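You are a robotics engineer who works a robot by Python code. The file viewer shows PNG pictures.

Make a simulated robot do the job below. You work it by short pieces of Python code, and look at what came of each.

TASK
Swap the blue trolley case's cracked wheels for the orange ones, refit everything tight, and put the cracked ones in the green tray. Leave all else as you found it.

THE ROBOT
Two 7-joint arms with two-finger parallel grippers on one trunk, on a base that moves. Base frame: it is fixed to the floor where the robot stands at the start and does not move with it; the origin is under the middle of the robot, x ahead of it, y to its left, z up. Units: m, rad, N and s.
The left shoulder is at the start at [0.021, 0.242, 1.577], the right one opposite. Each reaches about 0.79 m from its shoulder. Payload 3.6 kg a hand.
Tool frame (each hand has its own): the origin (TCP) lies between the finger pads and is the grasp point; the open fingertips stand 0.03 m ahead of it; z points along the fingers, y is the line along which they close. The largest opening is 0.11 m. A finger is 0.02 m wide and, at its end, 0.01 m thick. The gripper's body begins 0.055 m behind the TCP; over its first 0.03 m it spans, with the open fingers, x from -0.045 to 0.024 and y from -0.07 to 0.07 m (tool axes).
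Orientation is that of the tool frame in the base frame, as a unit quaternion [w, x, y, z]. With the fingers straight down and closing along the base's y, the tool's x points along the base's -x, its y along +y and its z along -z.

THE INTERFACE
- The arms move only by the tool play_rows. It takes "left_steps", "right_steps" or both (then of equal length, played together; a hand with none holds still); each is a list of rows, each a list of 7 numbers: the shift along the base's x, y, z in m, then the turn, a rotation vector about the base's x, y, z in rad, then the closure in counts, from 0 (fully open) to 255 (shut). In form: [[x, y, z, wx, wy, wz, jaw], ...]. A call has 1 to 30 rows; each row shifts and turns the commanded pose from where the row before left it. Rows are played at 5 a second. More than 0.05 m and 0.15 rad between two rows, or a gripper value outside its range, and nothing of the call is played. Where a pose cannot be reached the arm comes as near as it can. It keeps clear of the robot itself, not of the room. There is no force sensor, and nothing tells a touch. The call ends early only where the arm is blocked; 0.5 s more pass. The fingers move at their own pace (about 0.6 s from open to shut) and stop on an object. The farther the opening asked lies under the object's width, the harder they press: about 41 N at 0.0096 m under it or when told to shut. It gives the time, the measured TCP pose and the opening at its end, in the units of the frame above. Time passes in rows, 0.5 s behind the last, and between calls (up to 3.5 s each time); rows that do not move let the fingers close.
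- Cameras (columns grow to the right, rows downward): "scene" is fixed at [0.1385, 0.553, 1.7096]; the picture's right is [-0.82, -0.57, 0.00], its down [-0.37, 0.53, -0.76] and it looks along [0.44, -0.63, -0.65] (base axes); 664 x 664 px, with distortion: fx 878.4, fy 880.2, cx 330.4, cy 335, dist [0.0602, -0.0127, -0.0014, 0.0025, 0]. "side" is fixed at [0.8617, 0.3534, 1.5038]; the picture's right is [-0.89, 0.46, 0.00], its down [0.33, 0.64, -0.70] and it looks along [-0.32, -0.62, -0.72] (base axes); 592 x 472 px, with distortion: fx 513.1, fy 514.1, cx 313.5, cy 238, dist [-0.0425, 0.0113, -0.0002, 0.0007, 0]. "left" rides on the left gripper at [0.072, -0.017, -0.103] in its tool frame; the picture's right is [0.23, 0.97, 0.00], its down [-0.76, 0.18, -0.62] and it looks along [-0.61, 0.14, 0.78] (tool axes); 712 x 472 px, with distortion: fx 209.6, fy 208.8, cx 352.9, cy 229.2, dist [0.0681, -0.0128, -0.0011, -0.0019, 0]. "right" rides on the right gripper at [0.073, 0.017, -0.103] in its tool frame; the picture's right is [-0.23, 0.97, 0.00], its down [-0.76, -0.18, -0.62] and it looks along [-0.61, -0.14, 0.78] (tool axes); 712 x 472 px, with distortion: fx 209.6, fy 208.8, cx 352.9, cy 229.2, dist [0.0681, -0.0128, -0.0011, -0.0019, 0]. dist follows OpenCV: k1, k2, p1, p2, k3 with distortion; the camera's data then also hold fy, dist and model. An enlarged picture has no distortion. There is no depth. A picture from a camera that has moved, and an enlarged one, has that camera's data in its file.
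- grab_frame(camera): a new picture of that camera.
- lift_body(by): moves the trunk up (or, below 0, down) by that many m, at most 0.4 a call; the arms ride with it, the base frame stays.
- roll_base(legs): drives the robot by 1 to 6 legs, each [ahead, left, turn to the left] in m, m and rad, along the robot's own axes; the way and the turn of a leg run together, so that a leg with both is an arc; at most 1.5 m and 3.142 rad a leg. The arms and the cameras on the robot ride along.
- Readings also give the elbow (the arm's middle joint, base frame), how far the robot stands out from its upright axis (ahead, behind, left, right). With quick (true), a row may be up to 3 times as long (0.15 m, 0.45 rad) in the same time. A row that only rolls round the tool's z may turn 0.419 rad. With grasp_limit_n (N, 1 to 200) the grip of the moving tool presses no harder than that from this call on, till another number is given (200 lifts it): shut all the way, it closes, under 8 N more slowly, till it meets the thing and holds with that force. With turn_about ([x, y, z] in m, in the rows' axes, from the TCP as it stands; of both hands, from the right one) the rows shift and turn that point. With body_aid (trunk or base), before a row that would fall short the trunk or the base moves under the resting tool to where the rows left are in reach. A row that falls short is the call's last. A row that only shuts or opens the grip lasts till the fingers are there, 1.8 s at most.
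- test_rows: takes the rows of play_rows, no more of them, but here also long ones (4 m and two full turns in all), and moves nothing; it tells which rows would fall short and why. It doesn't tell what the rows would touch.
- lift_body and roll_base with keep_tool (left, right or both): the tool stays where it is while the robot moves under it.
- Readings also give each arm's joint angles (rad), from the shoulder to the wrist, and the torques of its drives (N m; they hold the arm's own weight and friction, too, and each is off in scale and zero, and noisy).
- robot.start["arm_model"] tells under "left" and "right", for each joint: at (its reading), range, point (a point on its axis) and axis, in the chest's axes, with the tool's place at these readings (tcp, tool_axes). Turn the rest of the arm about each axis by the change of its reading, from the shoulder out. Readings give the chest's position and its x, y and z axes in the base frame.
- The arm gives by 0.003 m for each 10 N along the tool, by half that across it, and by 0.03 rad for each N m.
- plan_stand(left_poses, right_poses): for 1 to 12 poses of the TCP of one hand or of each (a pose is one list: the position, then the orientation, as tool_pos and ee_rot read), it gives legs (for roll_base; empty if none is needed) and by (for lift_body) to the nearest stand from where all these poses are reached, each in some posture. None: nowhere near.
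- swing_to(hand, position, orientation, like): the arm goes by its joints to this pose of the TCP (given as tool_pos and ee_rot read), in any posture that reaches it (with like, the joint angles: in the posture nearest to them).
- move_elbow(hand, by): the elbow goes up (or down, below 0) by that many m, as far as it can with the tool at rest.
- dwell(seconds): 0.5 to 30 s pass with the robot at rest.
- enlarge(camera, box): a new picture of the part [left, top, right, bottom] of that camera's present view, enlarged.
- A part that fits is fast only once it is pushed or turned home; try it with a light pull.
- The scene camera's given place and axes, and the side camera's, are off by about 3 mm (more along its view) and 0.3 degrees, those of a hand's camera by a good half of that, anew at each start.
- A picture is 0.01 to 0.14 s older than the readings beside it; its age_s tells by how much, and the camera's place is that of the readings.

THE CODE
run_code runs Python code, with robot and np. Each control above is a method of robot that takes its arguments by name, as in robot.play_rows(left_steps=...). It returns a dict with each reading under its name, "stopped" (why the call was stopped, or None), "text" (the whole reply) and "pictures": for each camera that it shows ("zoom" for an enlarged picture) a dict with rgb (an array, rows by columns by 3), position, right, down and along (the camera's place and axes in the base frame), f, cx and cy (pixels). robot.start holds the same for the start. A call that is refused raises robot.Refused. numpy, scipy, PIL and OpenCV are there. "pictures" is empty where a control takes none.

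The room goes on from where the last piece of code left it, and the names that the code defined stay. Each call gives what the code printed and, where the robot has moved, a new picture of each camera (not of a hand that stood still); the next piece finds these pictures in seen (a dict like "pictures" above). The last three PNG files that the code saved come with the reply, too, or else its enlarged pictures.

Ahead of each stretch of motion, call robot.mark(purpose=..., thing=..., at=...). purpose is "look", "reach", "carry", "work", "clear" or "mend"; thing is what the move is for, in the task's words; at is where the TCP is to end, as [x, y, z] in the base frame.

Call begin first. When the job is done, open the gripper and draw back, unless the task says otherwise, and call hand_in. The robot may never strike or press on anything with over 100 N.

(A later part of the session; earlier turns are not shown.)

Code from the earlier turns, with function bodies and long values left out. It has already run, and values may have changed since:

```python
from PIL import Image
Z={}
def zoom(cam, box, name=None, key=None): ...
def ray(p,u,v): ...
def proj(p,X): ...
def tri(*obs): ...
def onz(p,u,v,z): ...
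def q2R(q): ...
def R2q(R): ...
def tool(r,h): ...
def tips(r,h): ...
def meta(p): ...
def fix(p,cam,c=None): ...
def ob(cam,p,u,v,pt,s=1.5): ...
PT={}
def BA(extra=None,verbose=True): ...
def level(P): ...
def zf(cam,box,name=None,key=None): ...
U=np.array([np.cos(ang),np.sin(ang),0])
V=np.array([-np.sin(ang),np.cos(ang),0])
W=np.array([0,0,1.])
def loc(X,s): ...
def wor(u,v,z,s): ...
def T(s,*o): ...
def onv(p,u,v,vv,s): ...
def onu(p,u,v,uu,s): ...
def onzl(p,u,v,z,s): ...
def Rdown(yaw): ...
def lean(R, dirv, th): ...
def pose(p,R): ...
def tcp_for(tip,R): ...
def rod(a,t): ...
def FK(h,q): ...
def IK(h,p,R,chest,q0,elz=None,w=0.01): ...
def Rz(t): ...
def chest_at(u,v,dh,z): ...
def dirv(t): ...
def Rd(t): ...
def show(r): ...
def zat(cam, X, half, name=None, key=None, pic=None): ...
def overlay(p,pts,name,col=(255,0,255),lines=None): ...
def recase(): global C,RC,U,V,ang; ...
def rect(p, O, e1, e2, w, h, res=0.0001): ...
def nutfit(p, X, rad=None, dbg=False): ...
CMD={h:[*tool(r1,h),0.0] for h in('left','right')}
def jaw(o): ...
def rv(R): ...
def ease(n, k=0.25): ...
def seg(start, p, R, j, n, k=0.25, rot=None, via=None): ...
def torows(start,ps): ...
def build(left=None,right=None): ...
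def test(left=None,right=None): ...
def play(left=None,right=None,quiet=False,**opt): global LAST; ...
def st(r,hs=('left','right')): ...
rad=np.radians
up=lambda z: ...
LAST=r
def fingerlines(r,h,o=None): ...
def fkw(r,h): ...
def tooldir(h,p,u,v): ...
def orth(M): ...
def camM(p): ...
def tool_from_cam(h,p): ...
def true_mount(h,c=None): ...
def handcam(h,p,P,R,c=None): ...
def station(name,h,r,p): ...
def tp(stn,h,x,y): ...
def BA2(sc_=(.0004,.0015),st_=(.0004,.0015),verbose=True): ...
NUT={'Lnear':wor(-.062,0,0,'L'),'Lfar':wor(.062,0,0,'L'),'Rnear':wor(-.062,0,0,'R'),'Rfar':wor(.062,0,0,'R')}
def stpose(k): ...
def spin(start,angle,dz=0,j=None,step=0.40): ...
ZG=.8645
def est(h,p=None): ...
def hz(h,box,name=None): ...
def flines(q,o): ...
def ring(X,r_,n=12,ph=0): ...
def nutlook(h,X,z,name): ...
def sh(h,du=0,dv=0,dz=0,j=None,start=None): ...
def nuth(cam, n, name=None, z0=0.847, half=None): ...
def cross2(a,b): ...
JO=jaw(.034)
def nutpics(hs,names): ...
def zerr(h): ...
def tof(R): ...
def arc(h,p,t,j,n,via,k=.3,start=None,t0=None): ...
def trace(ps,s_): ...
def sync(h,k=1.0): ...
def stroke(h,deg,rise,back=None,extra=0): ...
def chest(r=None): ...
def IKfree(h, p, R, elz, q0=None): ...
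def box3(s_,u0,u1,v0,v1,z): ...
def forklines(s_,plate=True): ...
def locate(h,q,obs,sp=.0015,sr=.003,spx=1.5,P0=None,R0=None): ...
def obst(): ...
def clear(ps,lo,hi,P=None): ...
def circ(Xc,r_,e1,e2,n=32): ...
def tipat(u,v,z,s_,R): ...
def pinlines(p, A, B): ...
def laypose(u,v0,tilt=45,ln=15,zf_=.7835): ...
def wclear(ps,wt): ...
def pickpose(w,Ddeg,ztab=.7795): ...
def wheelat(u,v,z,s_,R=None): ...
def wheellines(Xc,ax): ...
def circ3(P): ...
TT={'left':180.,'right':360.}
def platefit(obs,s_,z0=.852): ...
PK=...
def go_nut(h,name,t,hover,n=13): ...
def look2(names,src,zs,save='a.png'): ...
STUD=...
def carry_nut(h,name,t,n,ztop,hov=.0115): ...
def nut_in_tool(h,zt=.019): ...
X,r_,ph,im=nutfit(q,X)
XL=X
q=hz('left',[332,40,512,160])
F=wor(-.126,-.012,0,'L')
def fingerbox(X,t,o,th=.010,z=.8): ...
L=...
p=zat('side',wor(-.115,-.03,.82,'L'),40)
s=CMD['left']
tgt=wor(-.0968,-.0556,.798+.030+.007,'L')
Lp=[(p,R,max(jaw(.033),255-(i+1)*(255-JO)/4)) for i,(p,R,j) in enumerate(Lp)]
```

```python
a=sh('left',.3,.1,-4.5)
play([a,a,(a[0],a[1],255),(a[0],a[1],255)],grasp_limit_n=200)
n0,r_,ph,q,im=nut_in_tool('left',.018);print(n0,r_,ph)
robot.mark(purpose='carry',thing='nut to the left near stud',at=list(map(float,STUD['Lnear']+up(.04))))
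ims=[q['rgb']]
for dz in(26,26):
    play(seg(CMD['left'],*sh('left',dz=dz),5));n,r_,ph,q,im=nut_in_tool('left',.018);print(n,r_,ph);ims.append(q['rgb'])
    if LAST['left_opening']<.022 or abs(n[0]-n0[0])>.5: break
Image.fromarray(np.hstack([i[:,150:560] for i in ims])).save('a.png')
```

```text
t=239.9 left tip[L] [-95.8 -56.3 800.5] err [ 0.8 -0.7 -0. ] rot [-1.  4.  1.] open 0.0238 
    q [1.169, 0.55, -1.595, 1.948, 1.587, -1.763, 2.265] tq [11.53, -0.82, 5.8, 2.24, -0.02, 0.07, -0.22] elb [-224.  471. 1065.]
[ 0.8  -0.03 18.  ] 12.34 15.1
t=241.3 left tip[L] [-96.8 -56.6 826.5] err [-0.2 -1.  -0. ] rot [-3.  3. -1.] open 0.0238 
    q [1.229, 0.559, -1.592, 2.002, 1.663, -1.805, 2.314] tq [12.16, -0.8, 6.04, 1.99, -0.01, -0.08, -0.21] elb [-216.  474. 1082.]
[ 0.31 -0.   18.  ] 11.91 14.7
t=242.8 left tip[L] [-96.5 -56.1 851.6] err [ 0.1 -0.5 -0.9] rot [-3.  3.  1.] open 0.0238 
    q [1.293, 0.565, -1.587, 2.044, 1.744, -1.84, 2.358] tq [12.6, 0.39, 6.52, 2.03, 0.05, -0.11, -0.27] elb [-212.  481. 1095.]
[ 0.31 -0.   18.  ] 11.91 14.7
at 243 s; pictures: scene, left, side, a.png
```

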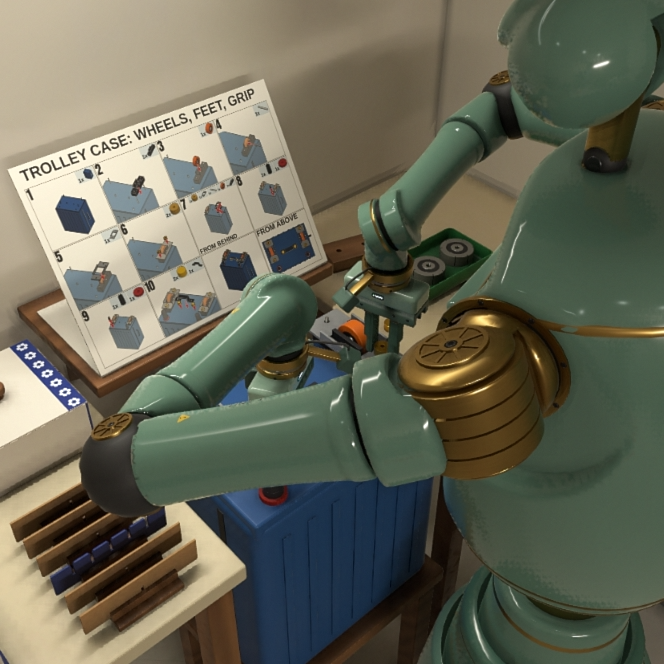

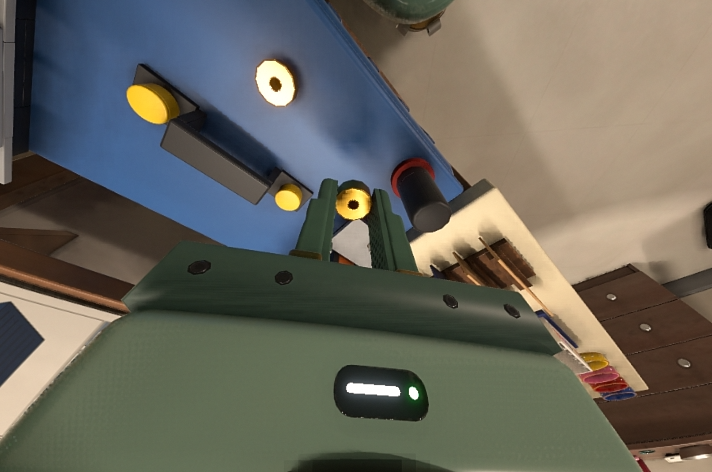

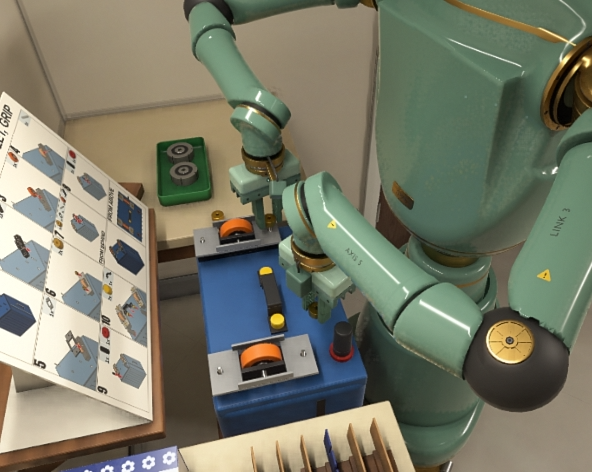

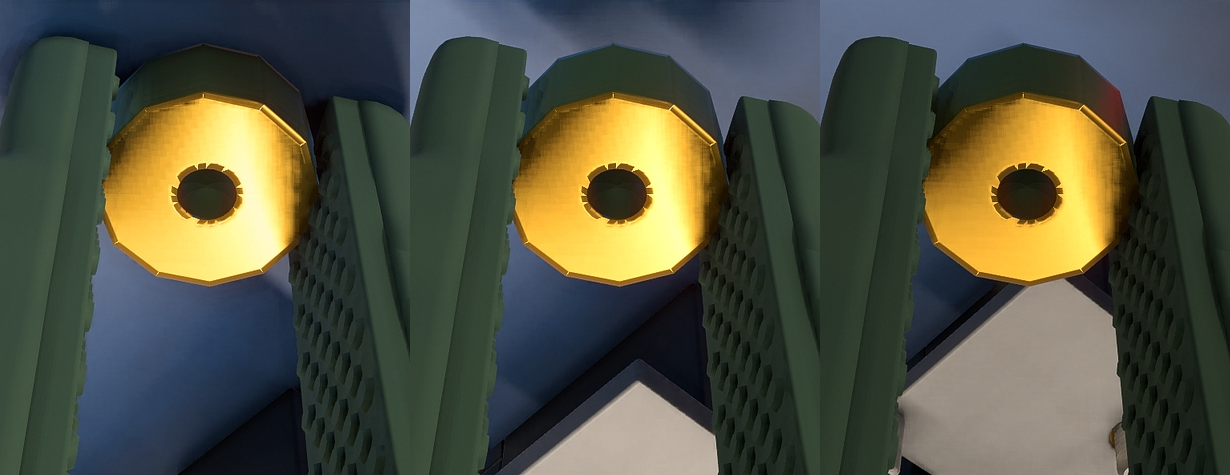

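```python
tgt=wor(-.0624,.0001,.8515+.03,'L')
Lp=arc('left',tgt,245.2,255,9,[wor(-.075,-.035,.884,'L')],k=.4);trace(Lp,'L')
play(Lp);TT['left']=245.2
def studpics():
    qL=hz('left',[293,152,413,232]);qR=hz('right',[293,152,413,232])
    Image.fromarray(np.hstack([qL['rgb'],qR['rgb']])).save('a.png')
studpics()
for h in('left','right'): print(h,nut_in_tool(h,.018 if h=='left' else .0195)[:3])
Z['sL']=zat('side',STUD['Lnear']+up(.008),25,'b.png');Z['cR']=zat('scene',STUD['Rnear']+up(.008),25,'c.png')
```

```text
[-94 -53 853] [-90 -49 853] [-85 -43 853] [-80 -36 853] [-75 -27 853] [-70 -18 853] [-66 -10 852] [-64  -4 852] [-62   0 852] 
t=245.0 left tip[L] [-62.3   0.6 849.9] err [ 0.2  0.7 -1.6] rot [-4.  5. -5.] open 0.0238 
    q [1.307, 0.668, -1.546, 1.929, 1.765, -1.78, 2.717] tq [13.11, 0.5, 6.71, 1.7, 0.02, -0.11, -0.27] elb [-228.  502. 1110.]
left (array([ 0.49, -0.08, 18.  ]), np.float64(12.04), np.float64(19.8))
right (array([ 0.49, -0.38, 19.5 ]), np.float64(12.68), np.float64(3.7))
at 245 s; pictures: scene, left, side, a.png, b.png, c.png
```

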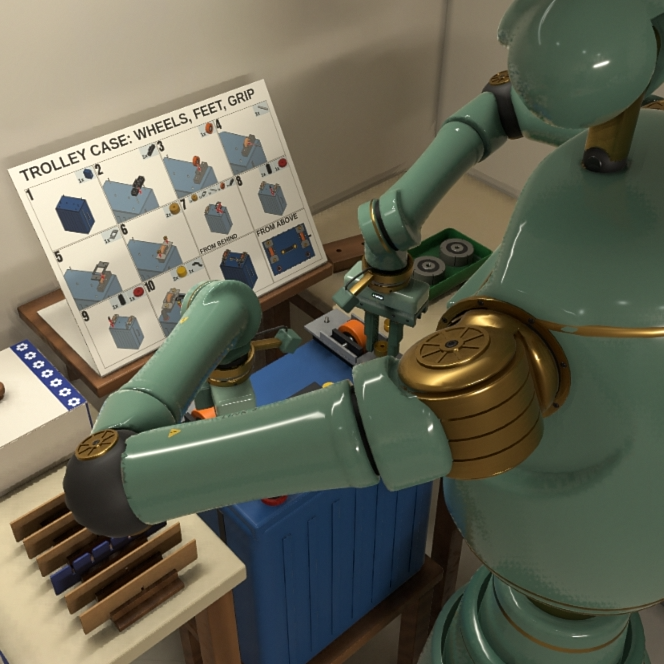

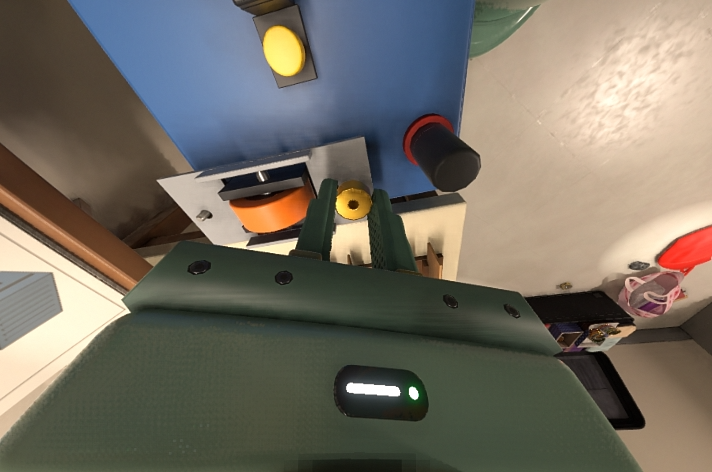

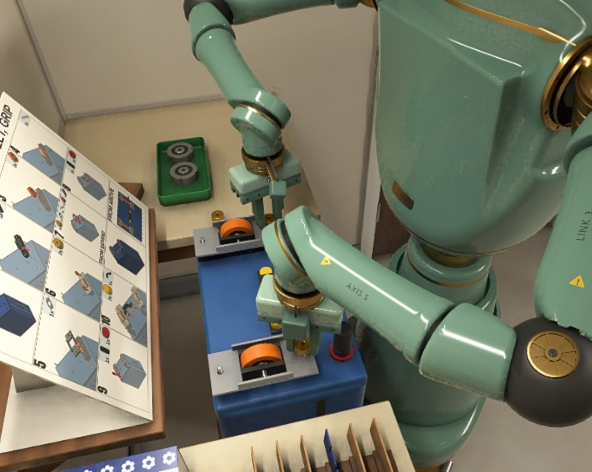

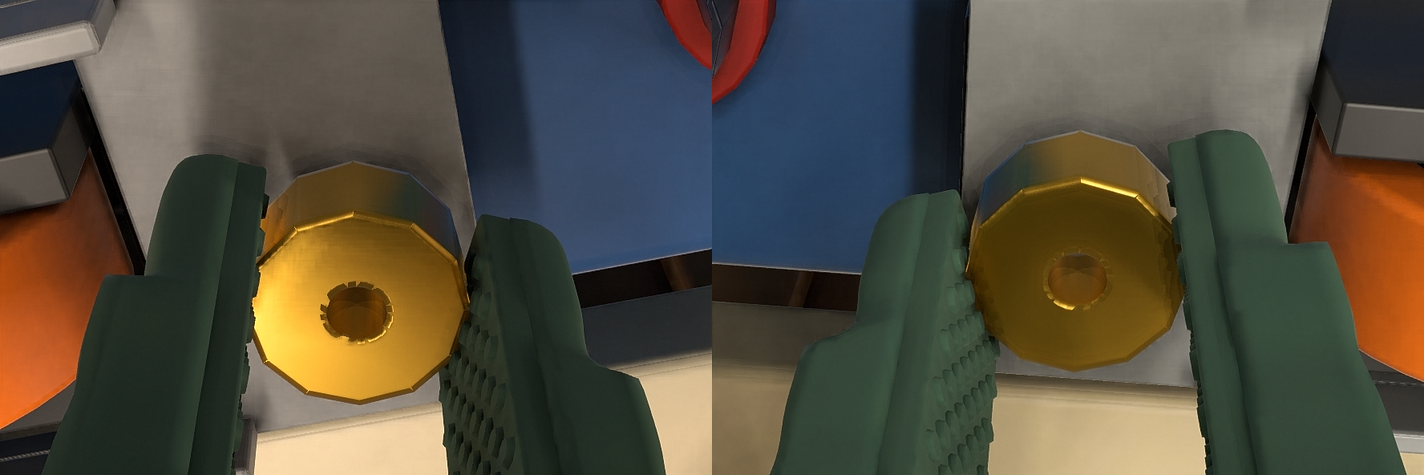

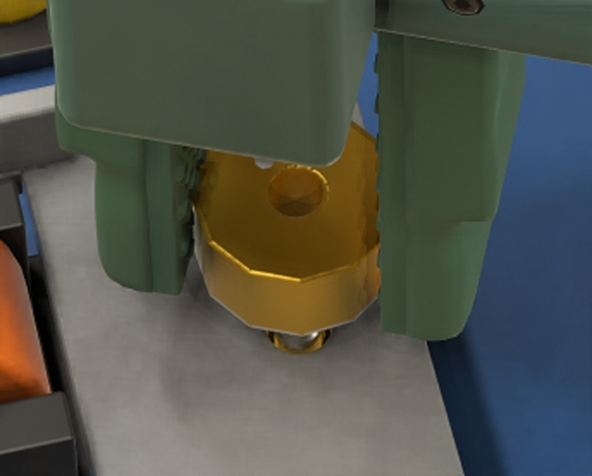

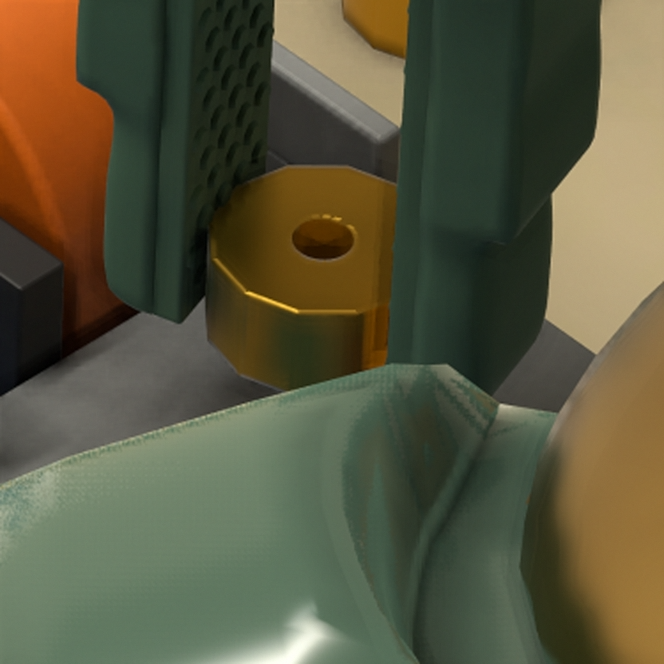

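```python
print('R tri',T('R',(Z['cR'],323,238),(Z['sRnear'],286,166)))
for z in(.860,.861,.862,.863,.864): print(z,'L side',onzl(Z['sL'],298,191,z,'L'))
qL=hz('left',[150,120,390,280]);qR=hz('right',[325,110,565,270])
overlay(qL,[PT['Lc%d'%i] for i in(1,2,3,4)]+[STUD['Lfar']],'a.png');overlay(qR,[PT['Rc%d'%i] for i in(1,2,3,4)]+[STUD['Rfar']],'b.png')
for q,s_ in((qL,'L'),(qR,'R')): print(proj(q,[PT[s_+'c%d'%i] for i in(1,2,3,4)]+[STUD[s_+'far']]).round(1))
for h,zt in(('left',.018),('right',.0195)):
    n,r_,ph,q,im=nut_in_tool(h,zt);print(h,(loc(q['P']+q['R']@(n/1000),h[0].upper())*1000).round(1))
```

```text
R tri (array([-61.6,   1.7, 864.4]), [0.04, 0.04])
0.86 L side [-63.  -1. 860.]
0.861 L side [-62.8  -0.4 861. ]
0.862 L side [-62.7   0.2 862. ]
0.863 L side [-62.6   0.8 863. ]
0.864 L side [-62.4   1.5 864. ]
[[185.4 366.2]
 [ 25.5 174. ]
 [622.3  40.8]
 [663.3 283.8]
 [141.8 292.8]]
[[668.5 122. ]
 [527.9 339.8]
 [ 35.3 304.2]
 [ 43.3  61.1]
 [560.7 256.8]]
left [-62.4  -0.3 862.3]
right [-61.1   1.  864.4]
at 245 s; pictures: a.png, b.png
```

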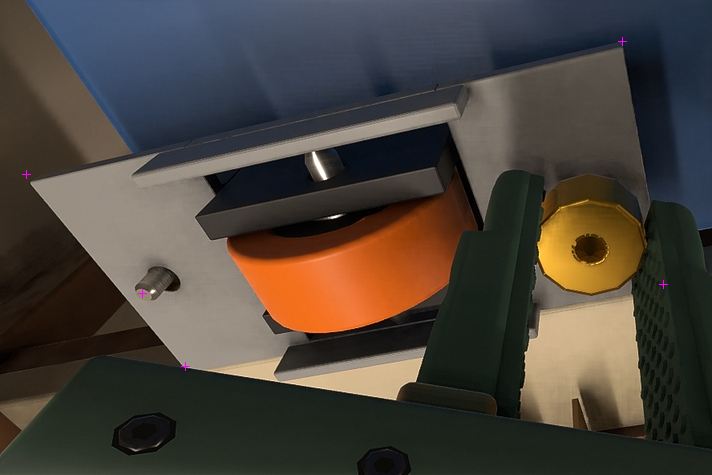

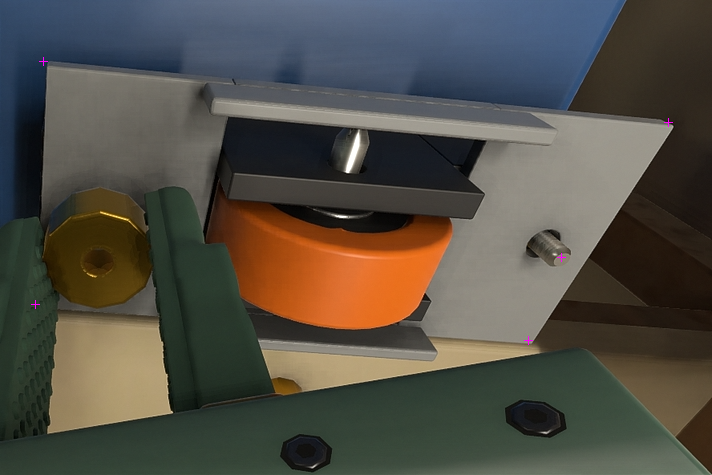

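```python
robot.mark(purpose='carry',thing='nuts onto the near studs',at=list(map(float,NUT['Lnear']+up(ZG+.004))))
a1=sh('left',.1,0,-4);b1=sh('right',-.5,-1.0,-6)
a2=sh('left',dz=-9,start=a1);b2=sh('right',dz=-9.2,start=b1)
play([sh('left',.1,0,-1.5),a1]+seg(a1,*a2,5),[sh('right',-.5,-1,-2.5),b1]+seg(b1,*b2,5))
def chk(names,zt=(.018,.0195)):
    for h,z,n in zip(('left','right'),zt,names):
        v,r_,ph,q,im=nut_in_tool(h,z);print(h,'in tool',v,r_,ph,'nut',(loc(q['P']+q['R']@(v/1000),n[0])*1000).round(1))
    nutpics(('left','right'),names)
chk(('Lnear','Rnear'))
```

```text
t=246.7 left tip[L] [-61.8   0.3 839.5] err [0.5 0.2 1. ] rot [-1.  2. -7.] open 0.0238 
    q [1.281, 0.661, -1.55, 1.909, 1.728, -1.758, 2.698] tq [11.86, -0.43, 6.05, 1.81, 0.4, 0.29, -0.21] elb [-234.  499. 1102.]
t=246.7 right tip[R] [-60.8  -1.7 840.8] err [ 1.6 -1.1  2.2] rot [ 3. -2. -2.] open 0.0238 
    q [1.407, 0.616, -1.777, 2.115, 1.662, -1.651, -2.724] tq [12.74, 0.74, 6.46, 2.08, -0.01, -0.09, -0.11] elb [ -28. -282. 1125.]
left in tool [ 0.37 -0.05 18.  ] 11.88 19.0 nut [-61.7  -0.2 851.3]
right in tool [ 0.48 -0.4  19.5 ] 12.66 3.4 nut [-60.9  -0.4 851. ]
at 247 s; pictures: scene, right, left, side, a.png, b.png
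```

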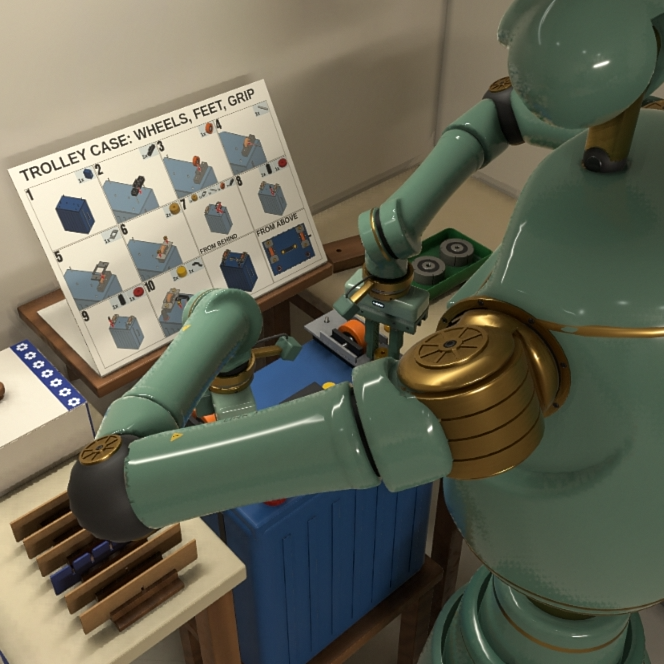

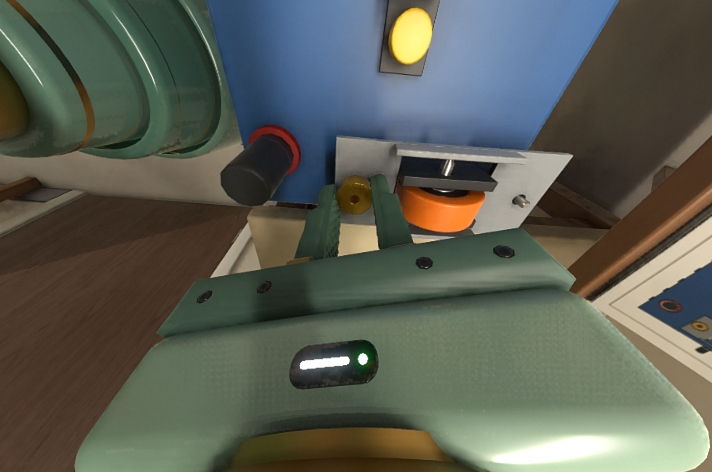

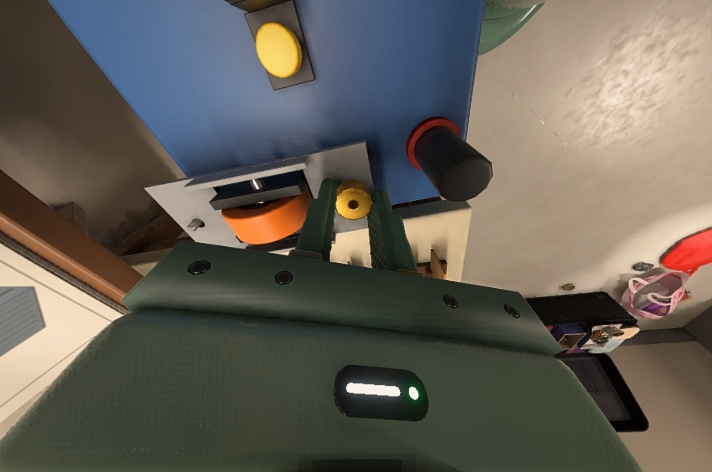

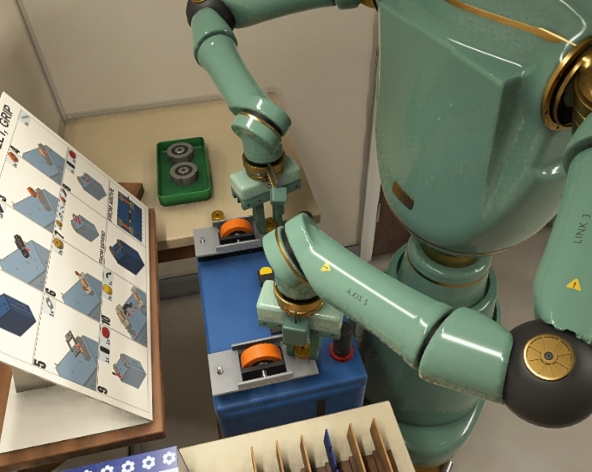

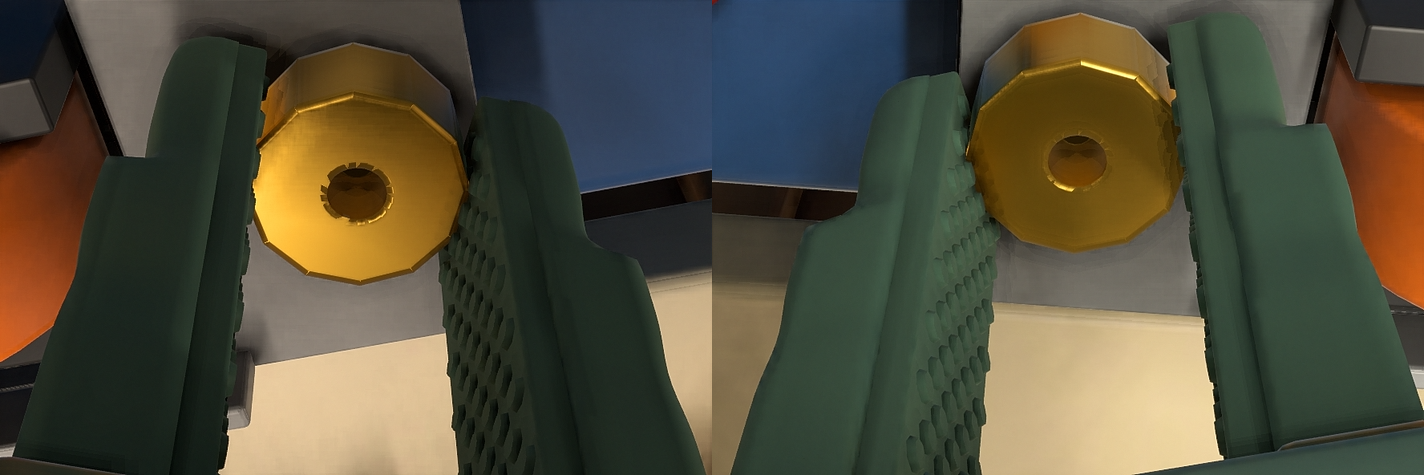

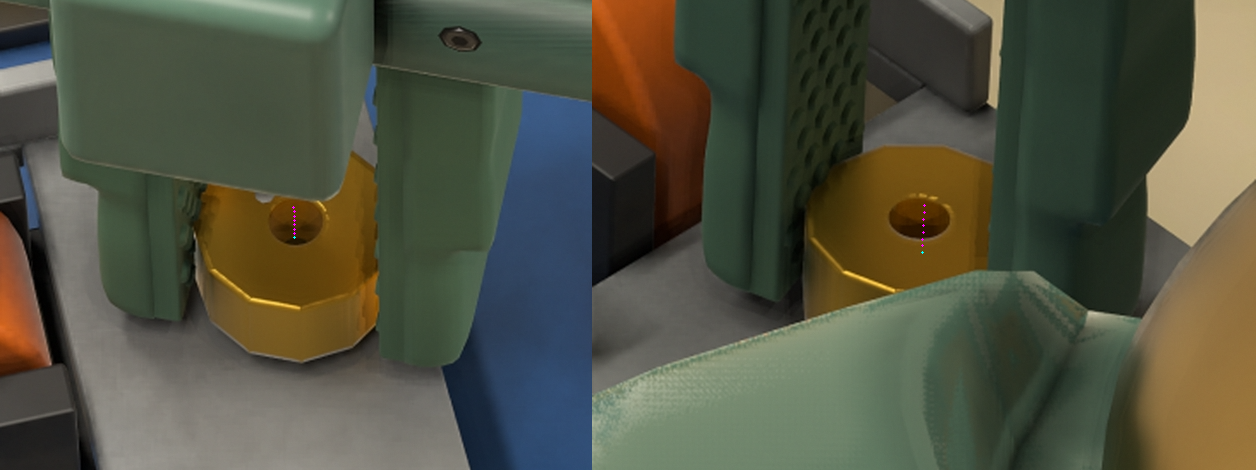

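```python
Lp=spin(CMD['left'],rad(-315),-.0010,step=.4);b=sh('right',-.3,.3,-1.0);Rp=spin(b,rad(-315),-.0011,step=.4)
t=test(Lp,Rp)
robot.mark(purpose='work',thing='screw on the near nuts',at=list(map(float,Lp[-1][0])))
if 'every row' in t['text']:
    play([CMD['left']]+Lp,[b]+Rp);TT['left']-=315;TT['right']-=315
    chk(('Lnear','Rnear'));print([LAST[h+" joints allow a turn about the tool's z of"] for h in('left','right')])
```

```text
left_steps 14 max step 0.0001 0.393
right_steps 14 max step 0.0012 0.393
every row is in reach
t=250.2 left tip[L] [-61.8   0.  838.3] err [ 0.6 -0.   0.8] rot [-1.  3.  1.] open 0.0238 
    q [1.054, 0.634, -1.271, 1.911, 1.721, -2.002, -2.756] tq [10.38, -0.68, 4.9, 2.59, 0.32, 0.47, -0.29] elb [-254.  488. 1055.]
t=250.2 right tip[R] [-61.4  -0.4 837.5] err [ 1.2 -0.1  1. ] rot [ 2. -2. -9.] open 0.0238 
    q [1.552, 0.574, -1.946, 2.108, 1.648, -1.489, 2.768] tq [11.6, 0.27, 5.31, 2.66, 0.2, 0.33, 0.0] elb [ -13. -269. 1156.]
left in tool [ 0.03 -0.07 18.  ] 12.33 5.6 nut [-61.4   0.1 850.4]
right in tool [ 0.61 -0.25 19.5 ] 12.74 18.3 nut [-61.5  -0.1 847.8]
[[0.175, -5.76], [0.175, -5.76]]
at 250 s; pictures: scene, right, left, side, a.png, b.png
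```

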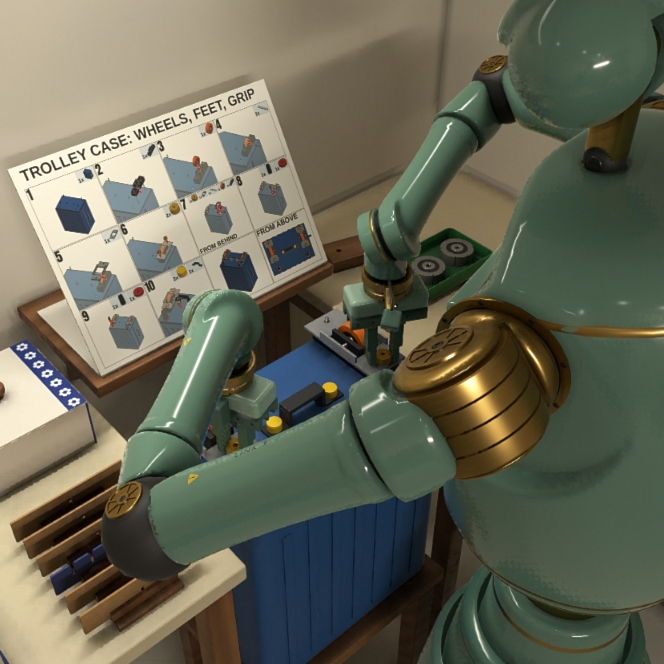

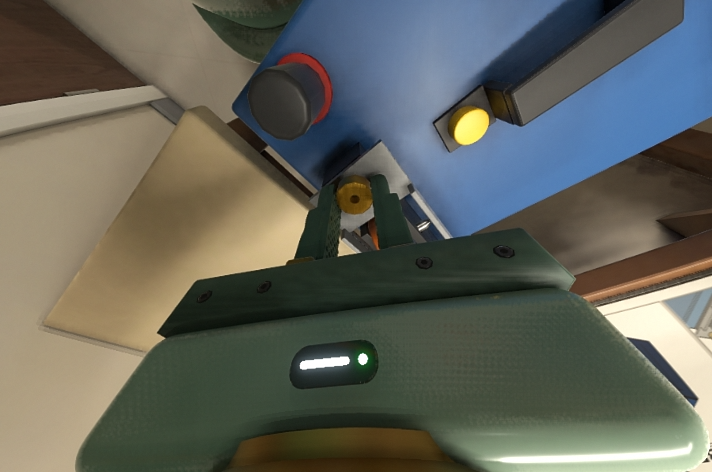

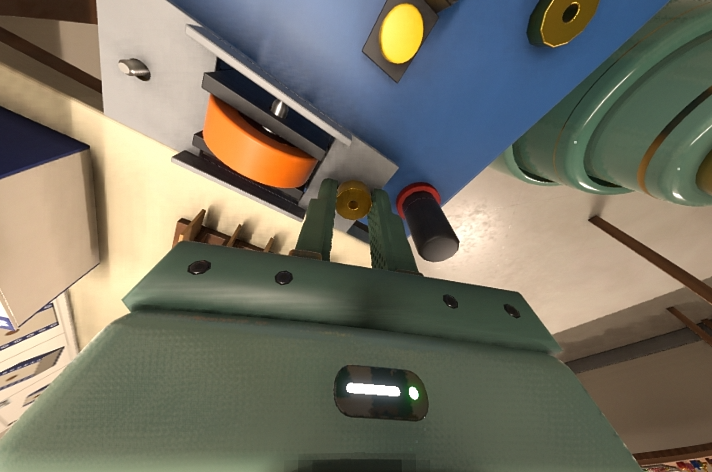

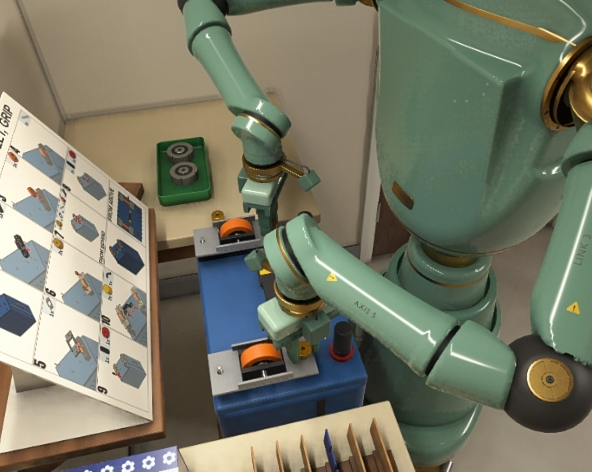

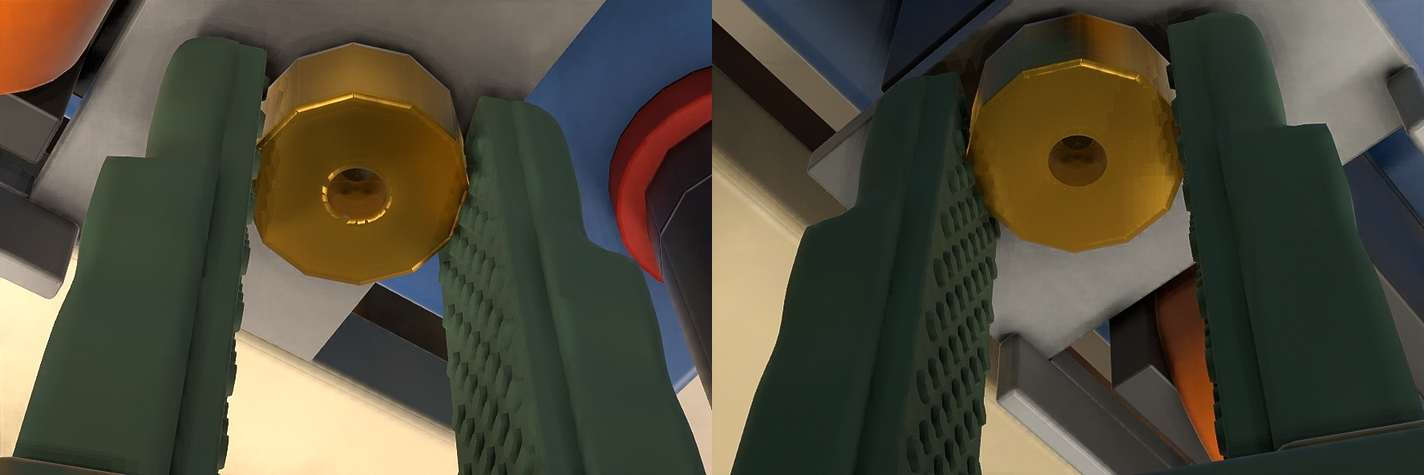

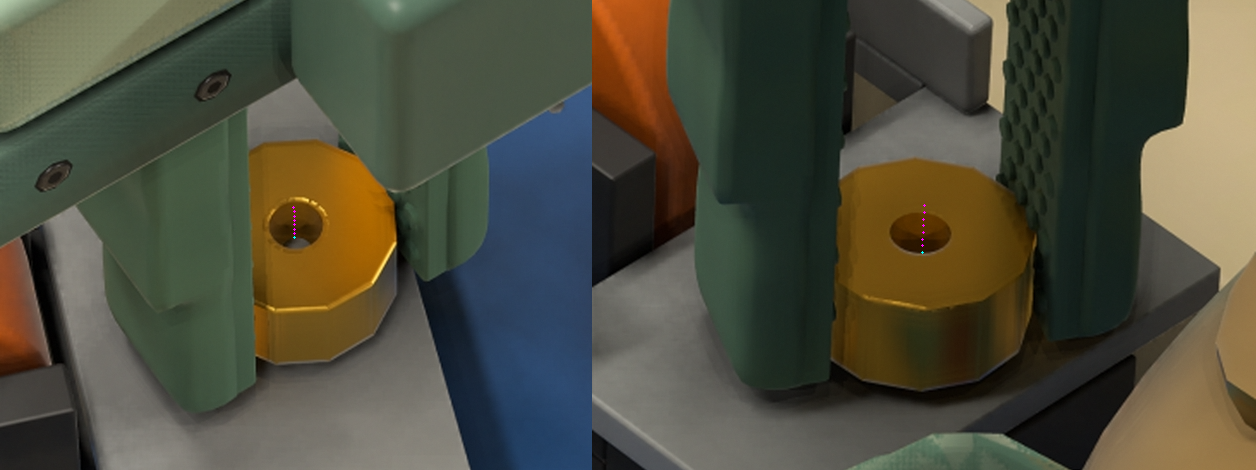

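```python
for i in range(2):
    Lp=stroke('left',-330,-.8);Rp=stroke('right',-330,-.7)
    play(Lp,Rp)
    for h in('left','right'): print(h,nut_in_tool(h,.019)[:3])
chk(('Lnear','Rnear'),(.019,.019))
```

```text
t=257.5 left tip[L] [-62.    0.7 836.1] err [ 0.3  0.7 -0.6] rot [-4.  0. -5.] open 0.0238 
    q [1.051, 0.635, -1.274, 1.909, 1.71, -1.991, -2.766] tq [11.51, -0.16, 5.62, 2.53, 0.14, 0.25, -0.29] elb [-252.  488. 1052.]
t=257.5 right tip[R] [-60.9   0.5 836.1] err [1.8 0.9 0.3] rot [ 0.  0. -3.] open 0.0238 
    q [1.559, 0.567, -1.96, 2.105, 1.642, -1.473, 2.765] tq [13.95, -0.25, 6.63, 3.75, 0.34, 0.33, -0.24] elb [ -12. -263. 1161.]
left (array([-1.6 ,  0.3 , 18.99]), np.float64(12.59), np.float64(5.9))
right (array([-0.21, -0.51, 19.  ]), np.float64(12.87), np.float64(18.2))
t=264.8 left tip[L] [-61.7  -0.2 834.6] err [ 0.6 -0.4 -1.3] rot [ 3.  1. -5.] open 0.0238 
    q [1.052, 0.634, -1.281, 1.906, 1.709, -1.986, -2.772] tq [10.7, 0.54, 5.54, 1.67, -0.38, -0.02, -0.32] elb [-254.  490. 1057.]
t=264.8 right tip[R] [-60.7   0.5 836.4] err [1.9 0.8 1.3] rot [ 4. -4. -9.] open 0.0238 
    q [1.562, 0.569, -1.963, 2.107, 1.637, -1.466, 2.766] tq [12.77, -0.81, 5.22, 3.72, 0.55, 0.12, -0.09] elb [ -13. -266. 1162.]
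left (array([-1.41,  0.24, 19.  ]), np.float64(12.56), np.float64(5.6))
right (array([ 0.56, -0.2 , 19.  ]), np.float64(12.69), np.float64(17.4))
left in tool [-1.41  0.24 19.  ] 12.56 5.6 nut [-62.9   1.1 845.6]
right in tool [ 0.56 -0.2  19.  ] 12.69 17.4 nut [-61.2   0.3 847.3]
at 265 s; pictures: scene, left, side, a.png, b.png
```

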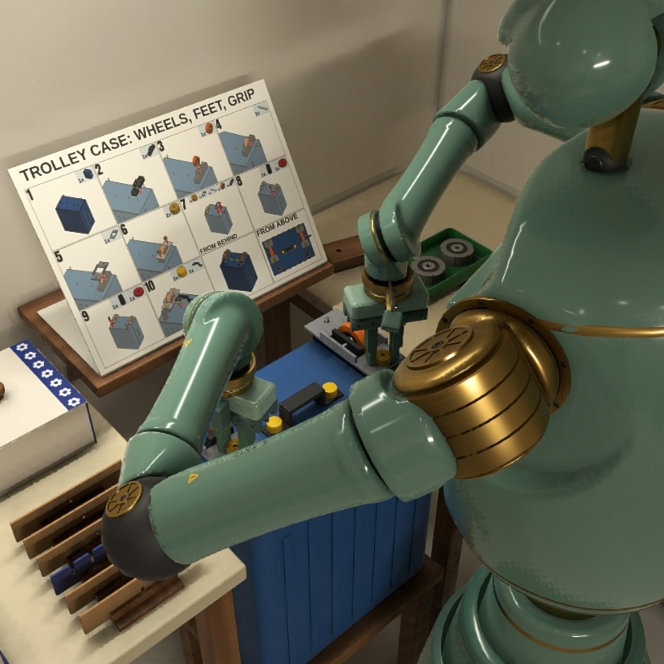

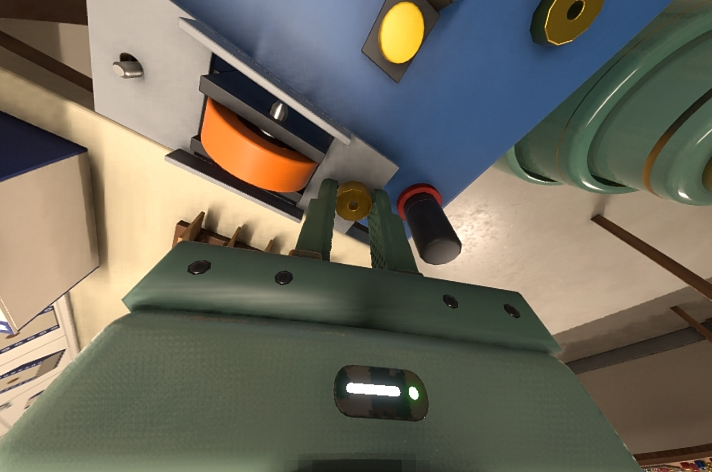

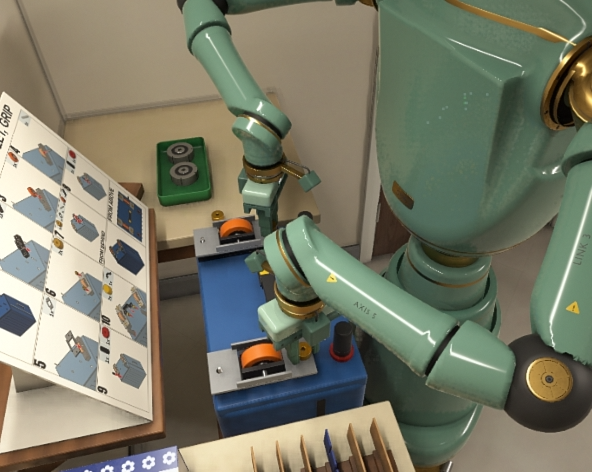

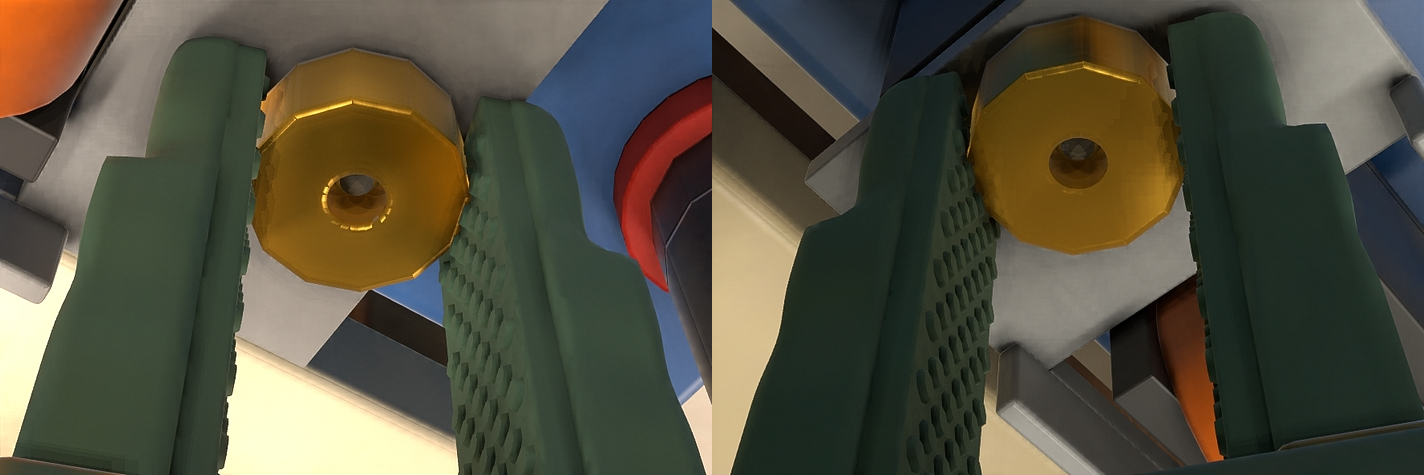

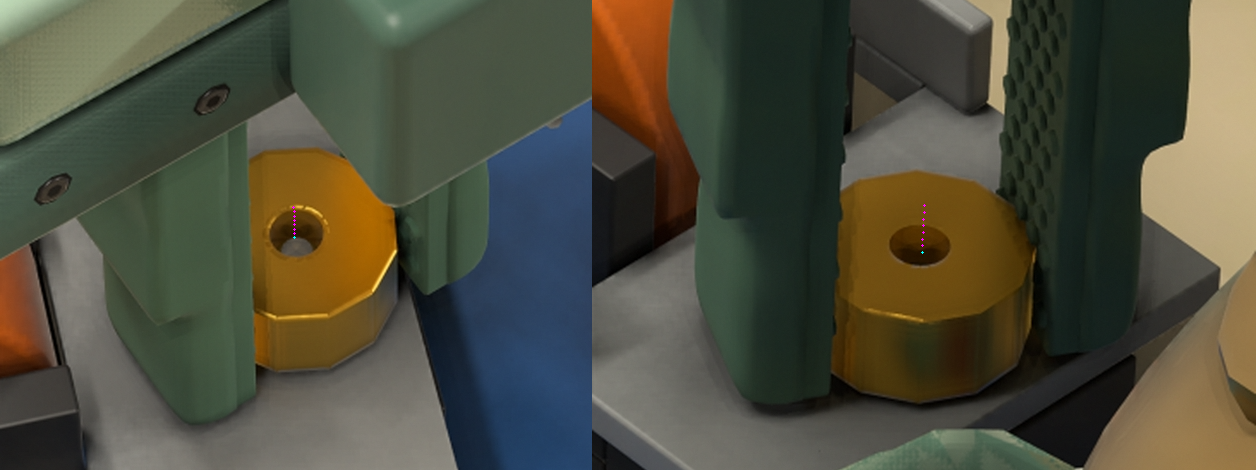

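```python
p=zat('side',wor(0,0,.835,'L'),66);overlay(p,[PT['Lc%d'%i] for i in(1,2,3,4)],'a.png');Z['tilt']=p
q=hz('left',[70,0,430,240]);overlay(q,[PT['Lc%d'%i] for i in(1,2,3,4)]+[STUD['Lfar']],'b.png')
p=zat('scene',wor(0,0,.835,'R'),60);overlay(p,[PT['Rc%d'%i] for i in(1,2,3,4)],'c.png')
```

```text
at 265 s; pictures: a.png, b.png, c.png
```

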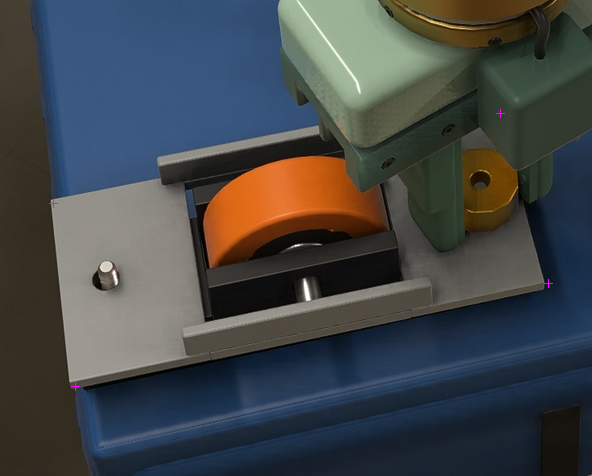

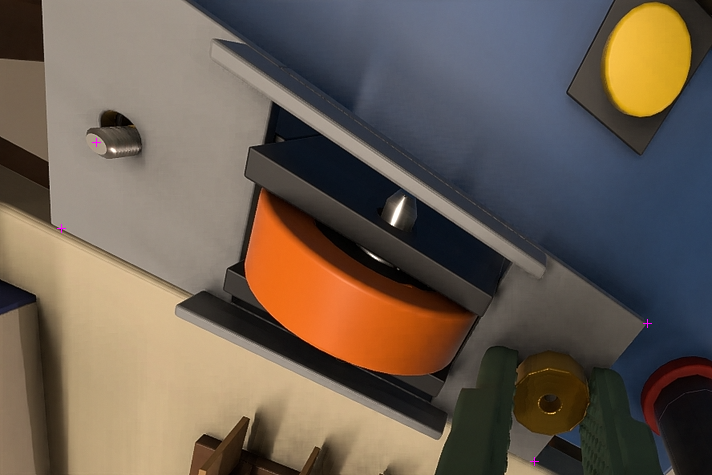

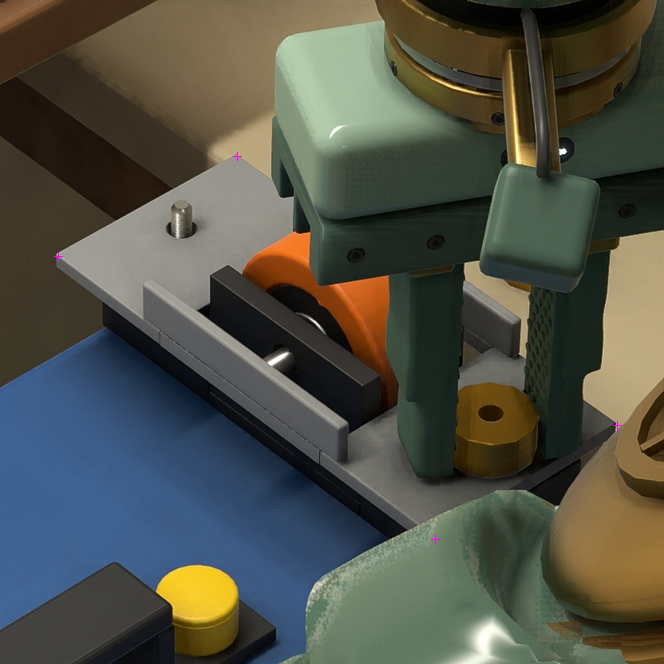

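```python
def wind(h,back,lift=0,du=0,dv=0):
    a=CMD[h];ps=[(a[0],a[1],JO)];w=spin(ps[-1],rad(back),step=.414);n=len(w)
    return ps+[(p+(lift*W+du*U+dv*V)*1e-3*min(1,(i+1)/2),R,j) for i,(p,R,j) in enumerate(w)]
def turn(start,deg,dz): 
    a=(start[0],start[1],255);return [a]+spin(a,rad(deg),dz*1e-3,step=.414)
Lp=wind('left',330,1.5);Rp=wind('right',330,.4);Lp+=turn(Lp[-1],-330,-.9);Rp+=turn(Rp[-1],-330,-.9)
play(Lp,Rp)
chk(('Lnear','Rnear'),(.019,.019))
p=zat('side',wor(0,0,.835,'L'),66);overlay(p,[PT['Lc%d'%i] for i in(1,2,3,4)],'c.png')
```

```text
t=272.0 left tip[L] [-61.6  -0.6 834.6] err [ 0.7 -0.7 -1.9] rot [ 3.  1. -5.] open 0.0238 
    q [1.066, 0.635, -1.295, 1.906, 1.709, -1.974, -2.77] tq [10.79, 0.81, 5.23, 1.43, -0.24, -0.23, -0.34] elb [-252.  488. 1057.]
t=272.0 right tip[R] [-61.8   0.5 836.4] err [0.8 0.8 1.8] rot [ 2. -2. -5.] open 0.0238 
    q [1.562, 0.569, -1.962, 2.107, 1.639, -1.468, 2.763] tq [11.41, 0.85, 3.85, 2.24, 0.35, -0.09, 0.0] elb [ -13. -266. 1162.]
left in tool [-1.23  0.13 19.  ] 12.47 6.1 nut [-62.7   0.6 845.6]
right in tool [ 1.09 -0.07 19.  ] 12.56 16.6 nut [-62.4   0.8 847. ]
at 272 s; pictures: scene, side, a.png, b.png, c.png
```

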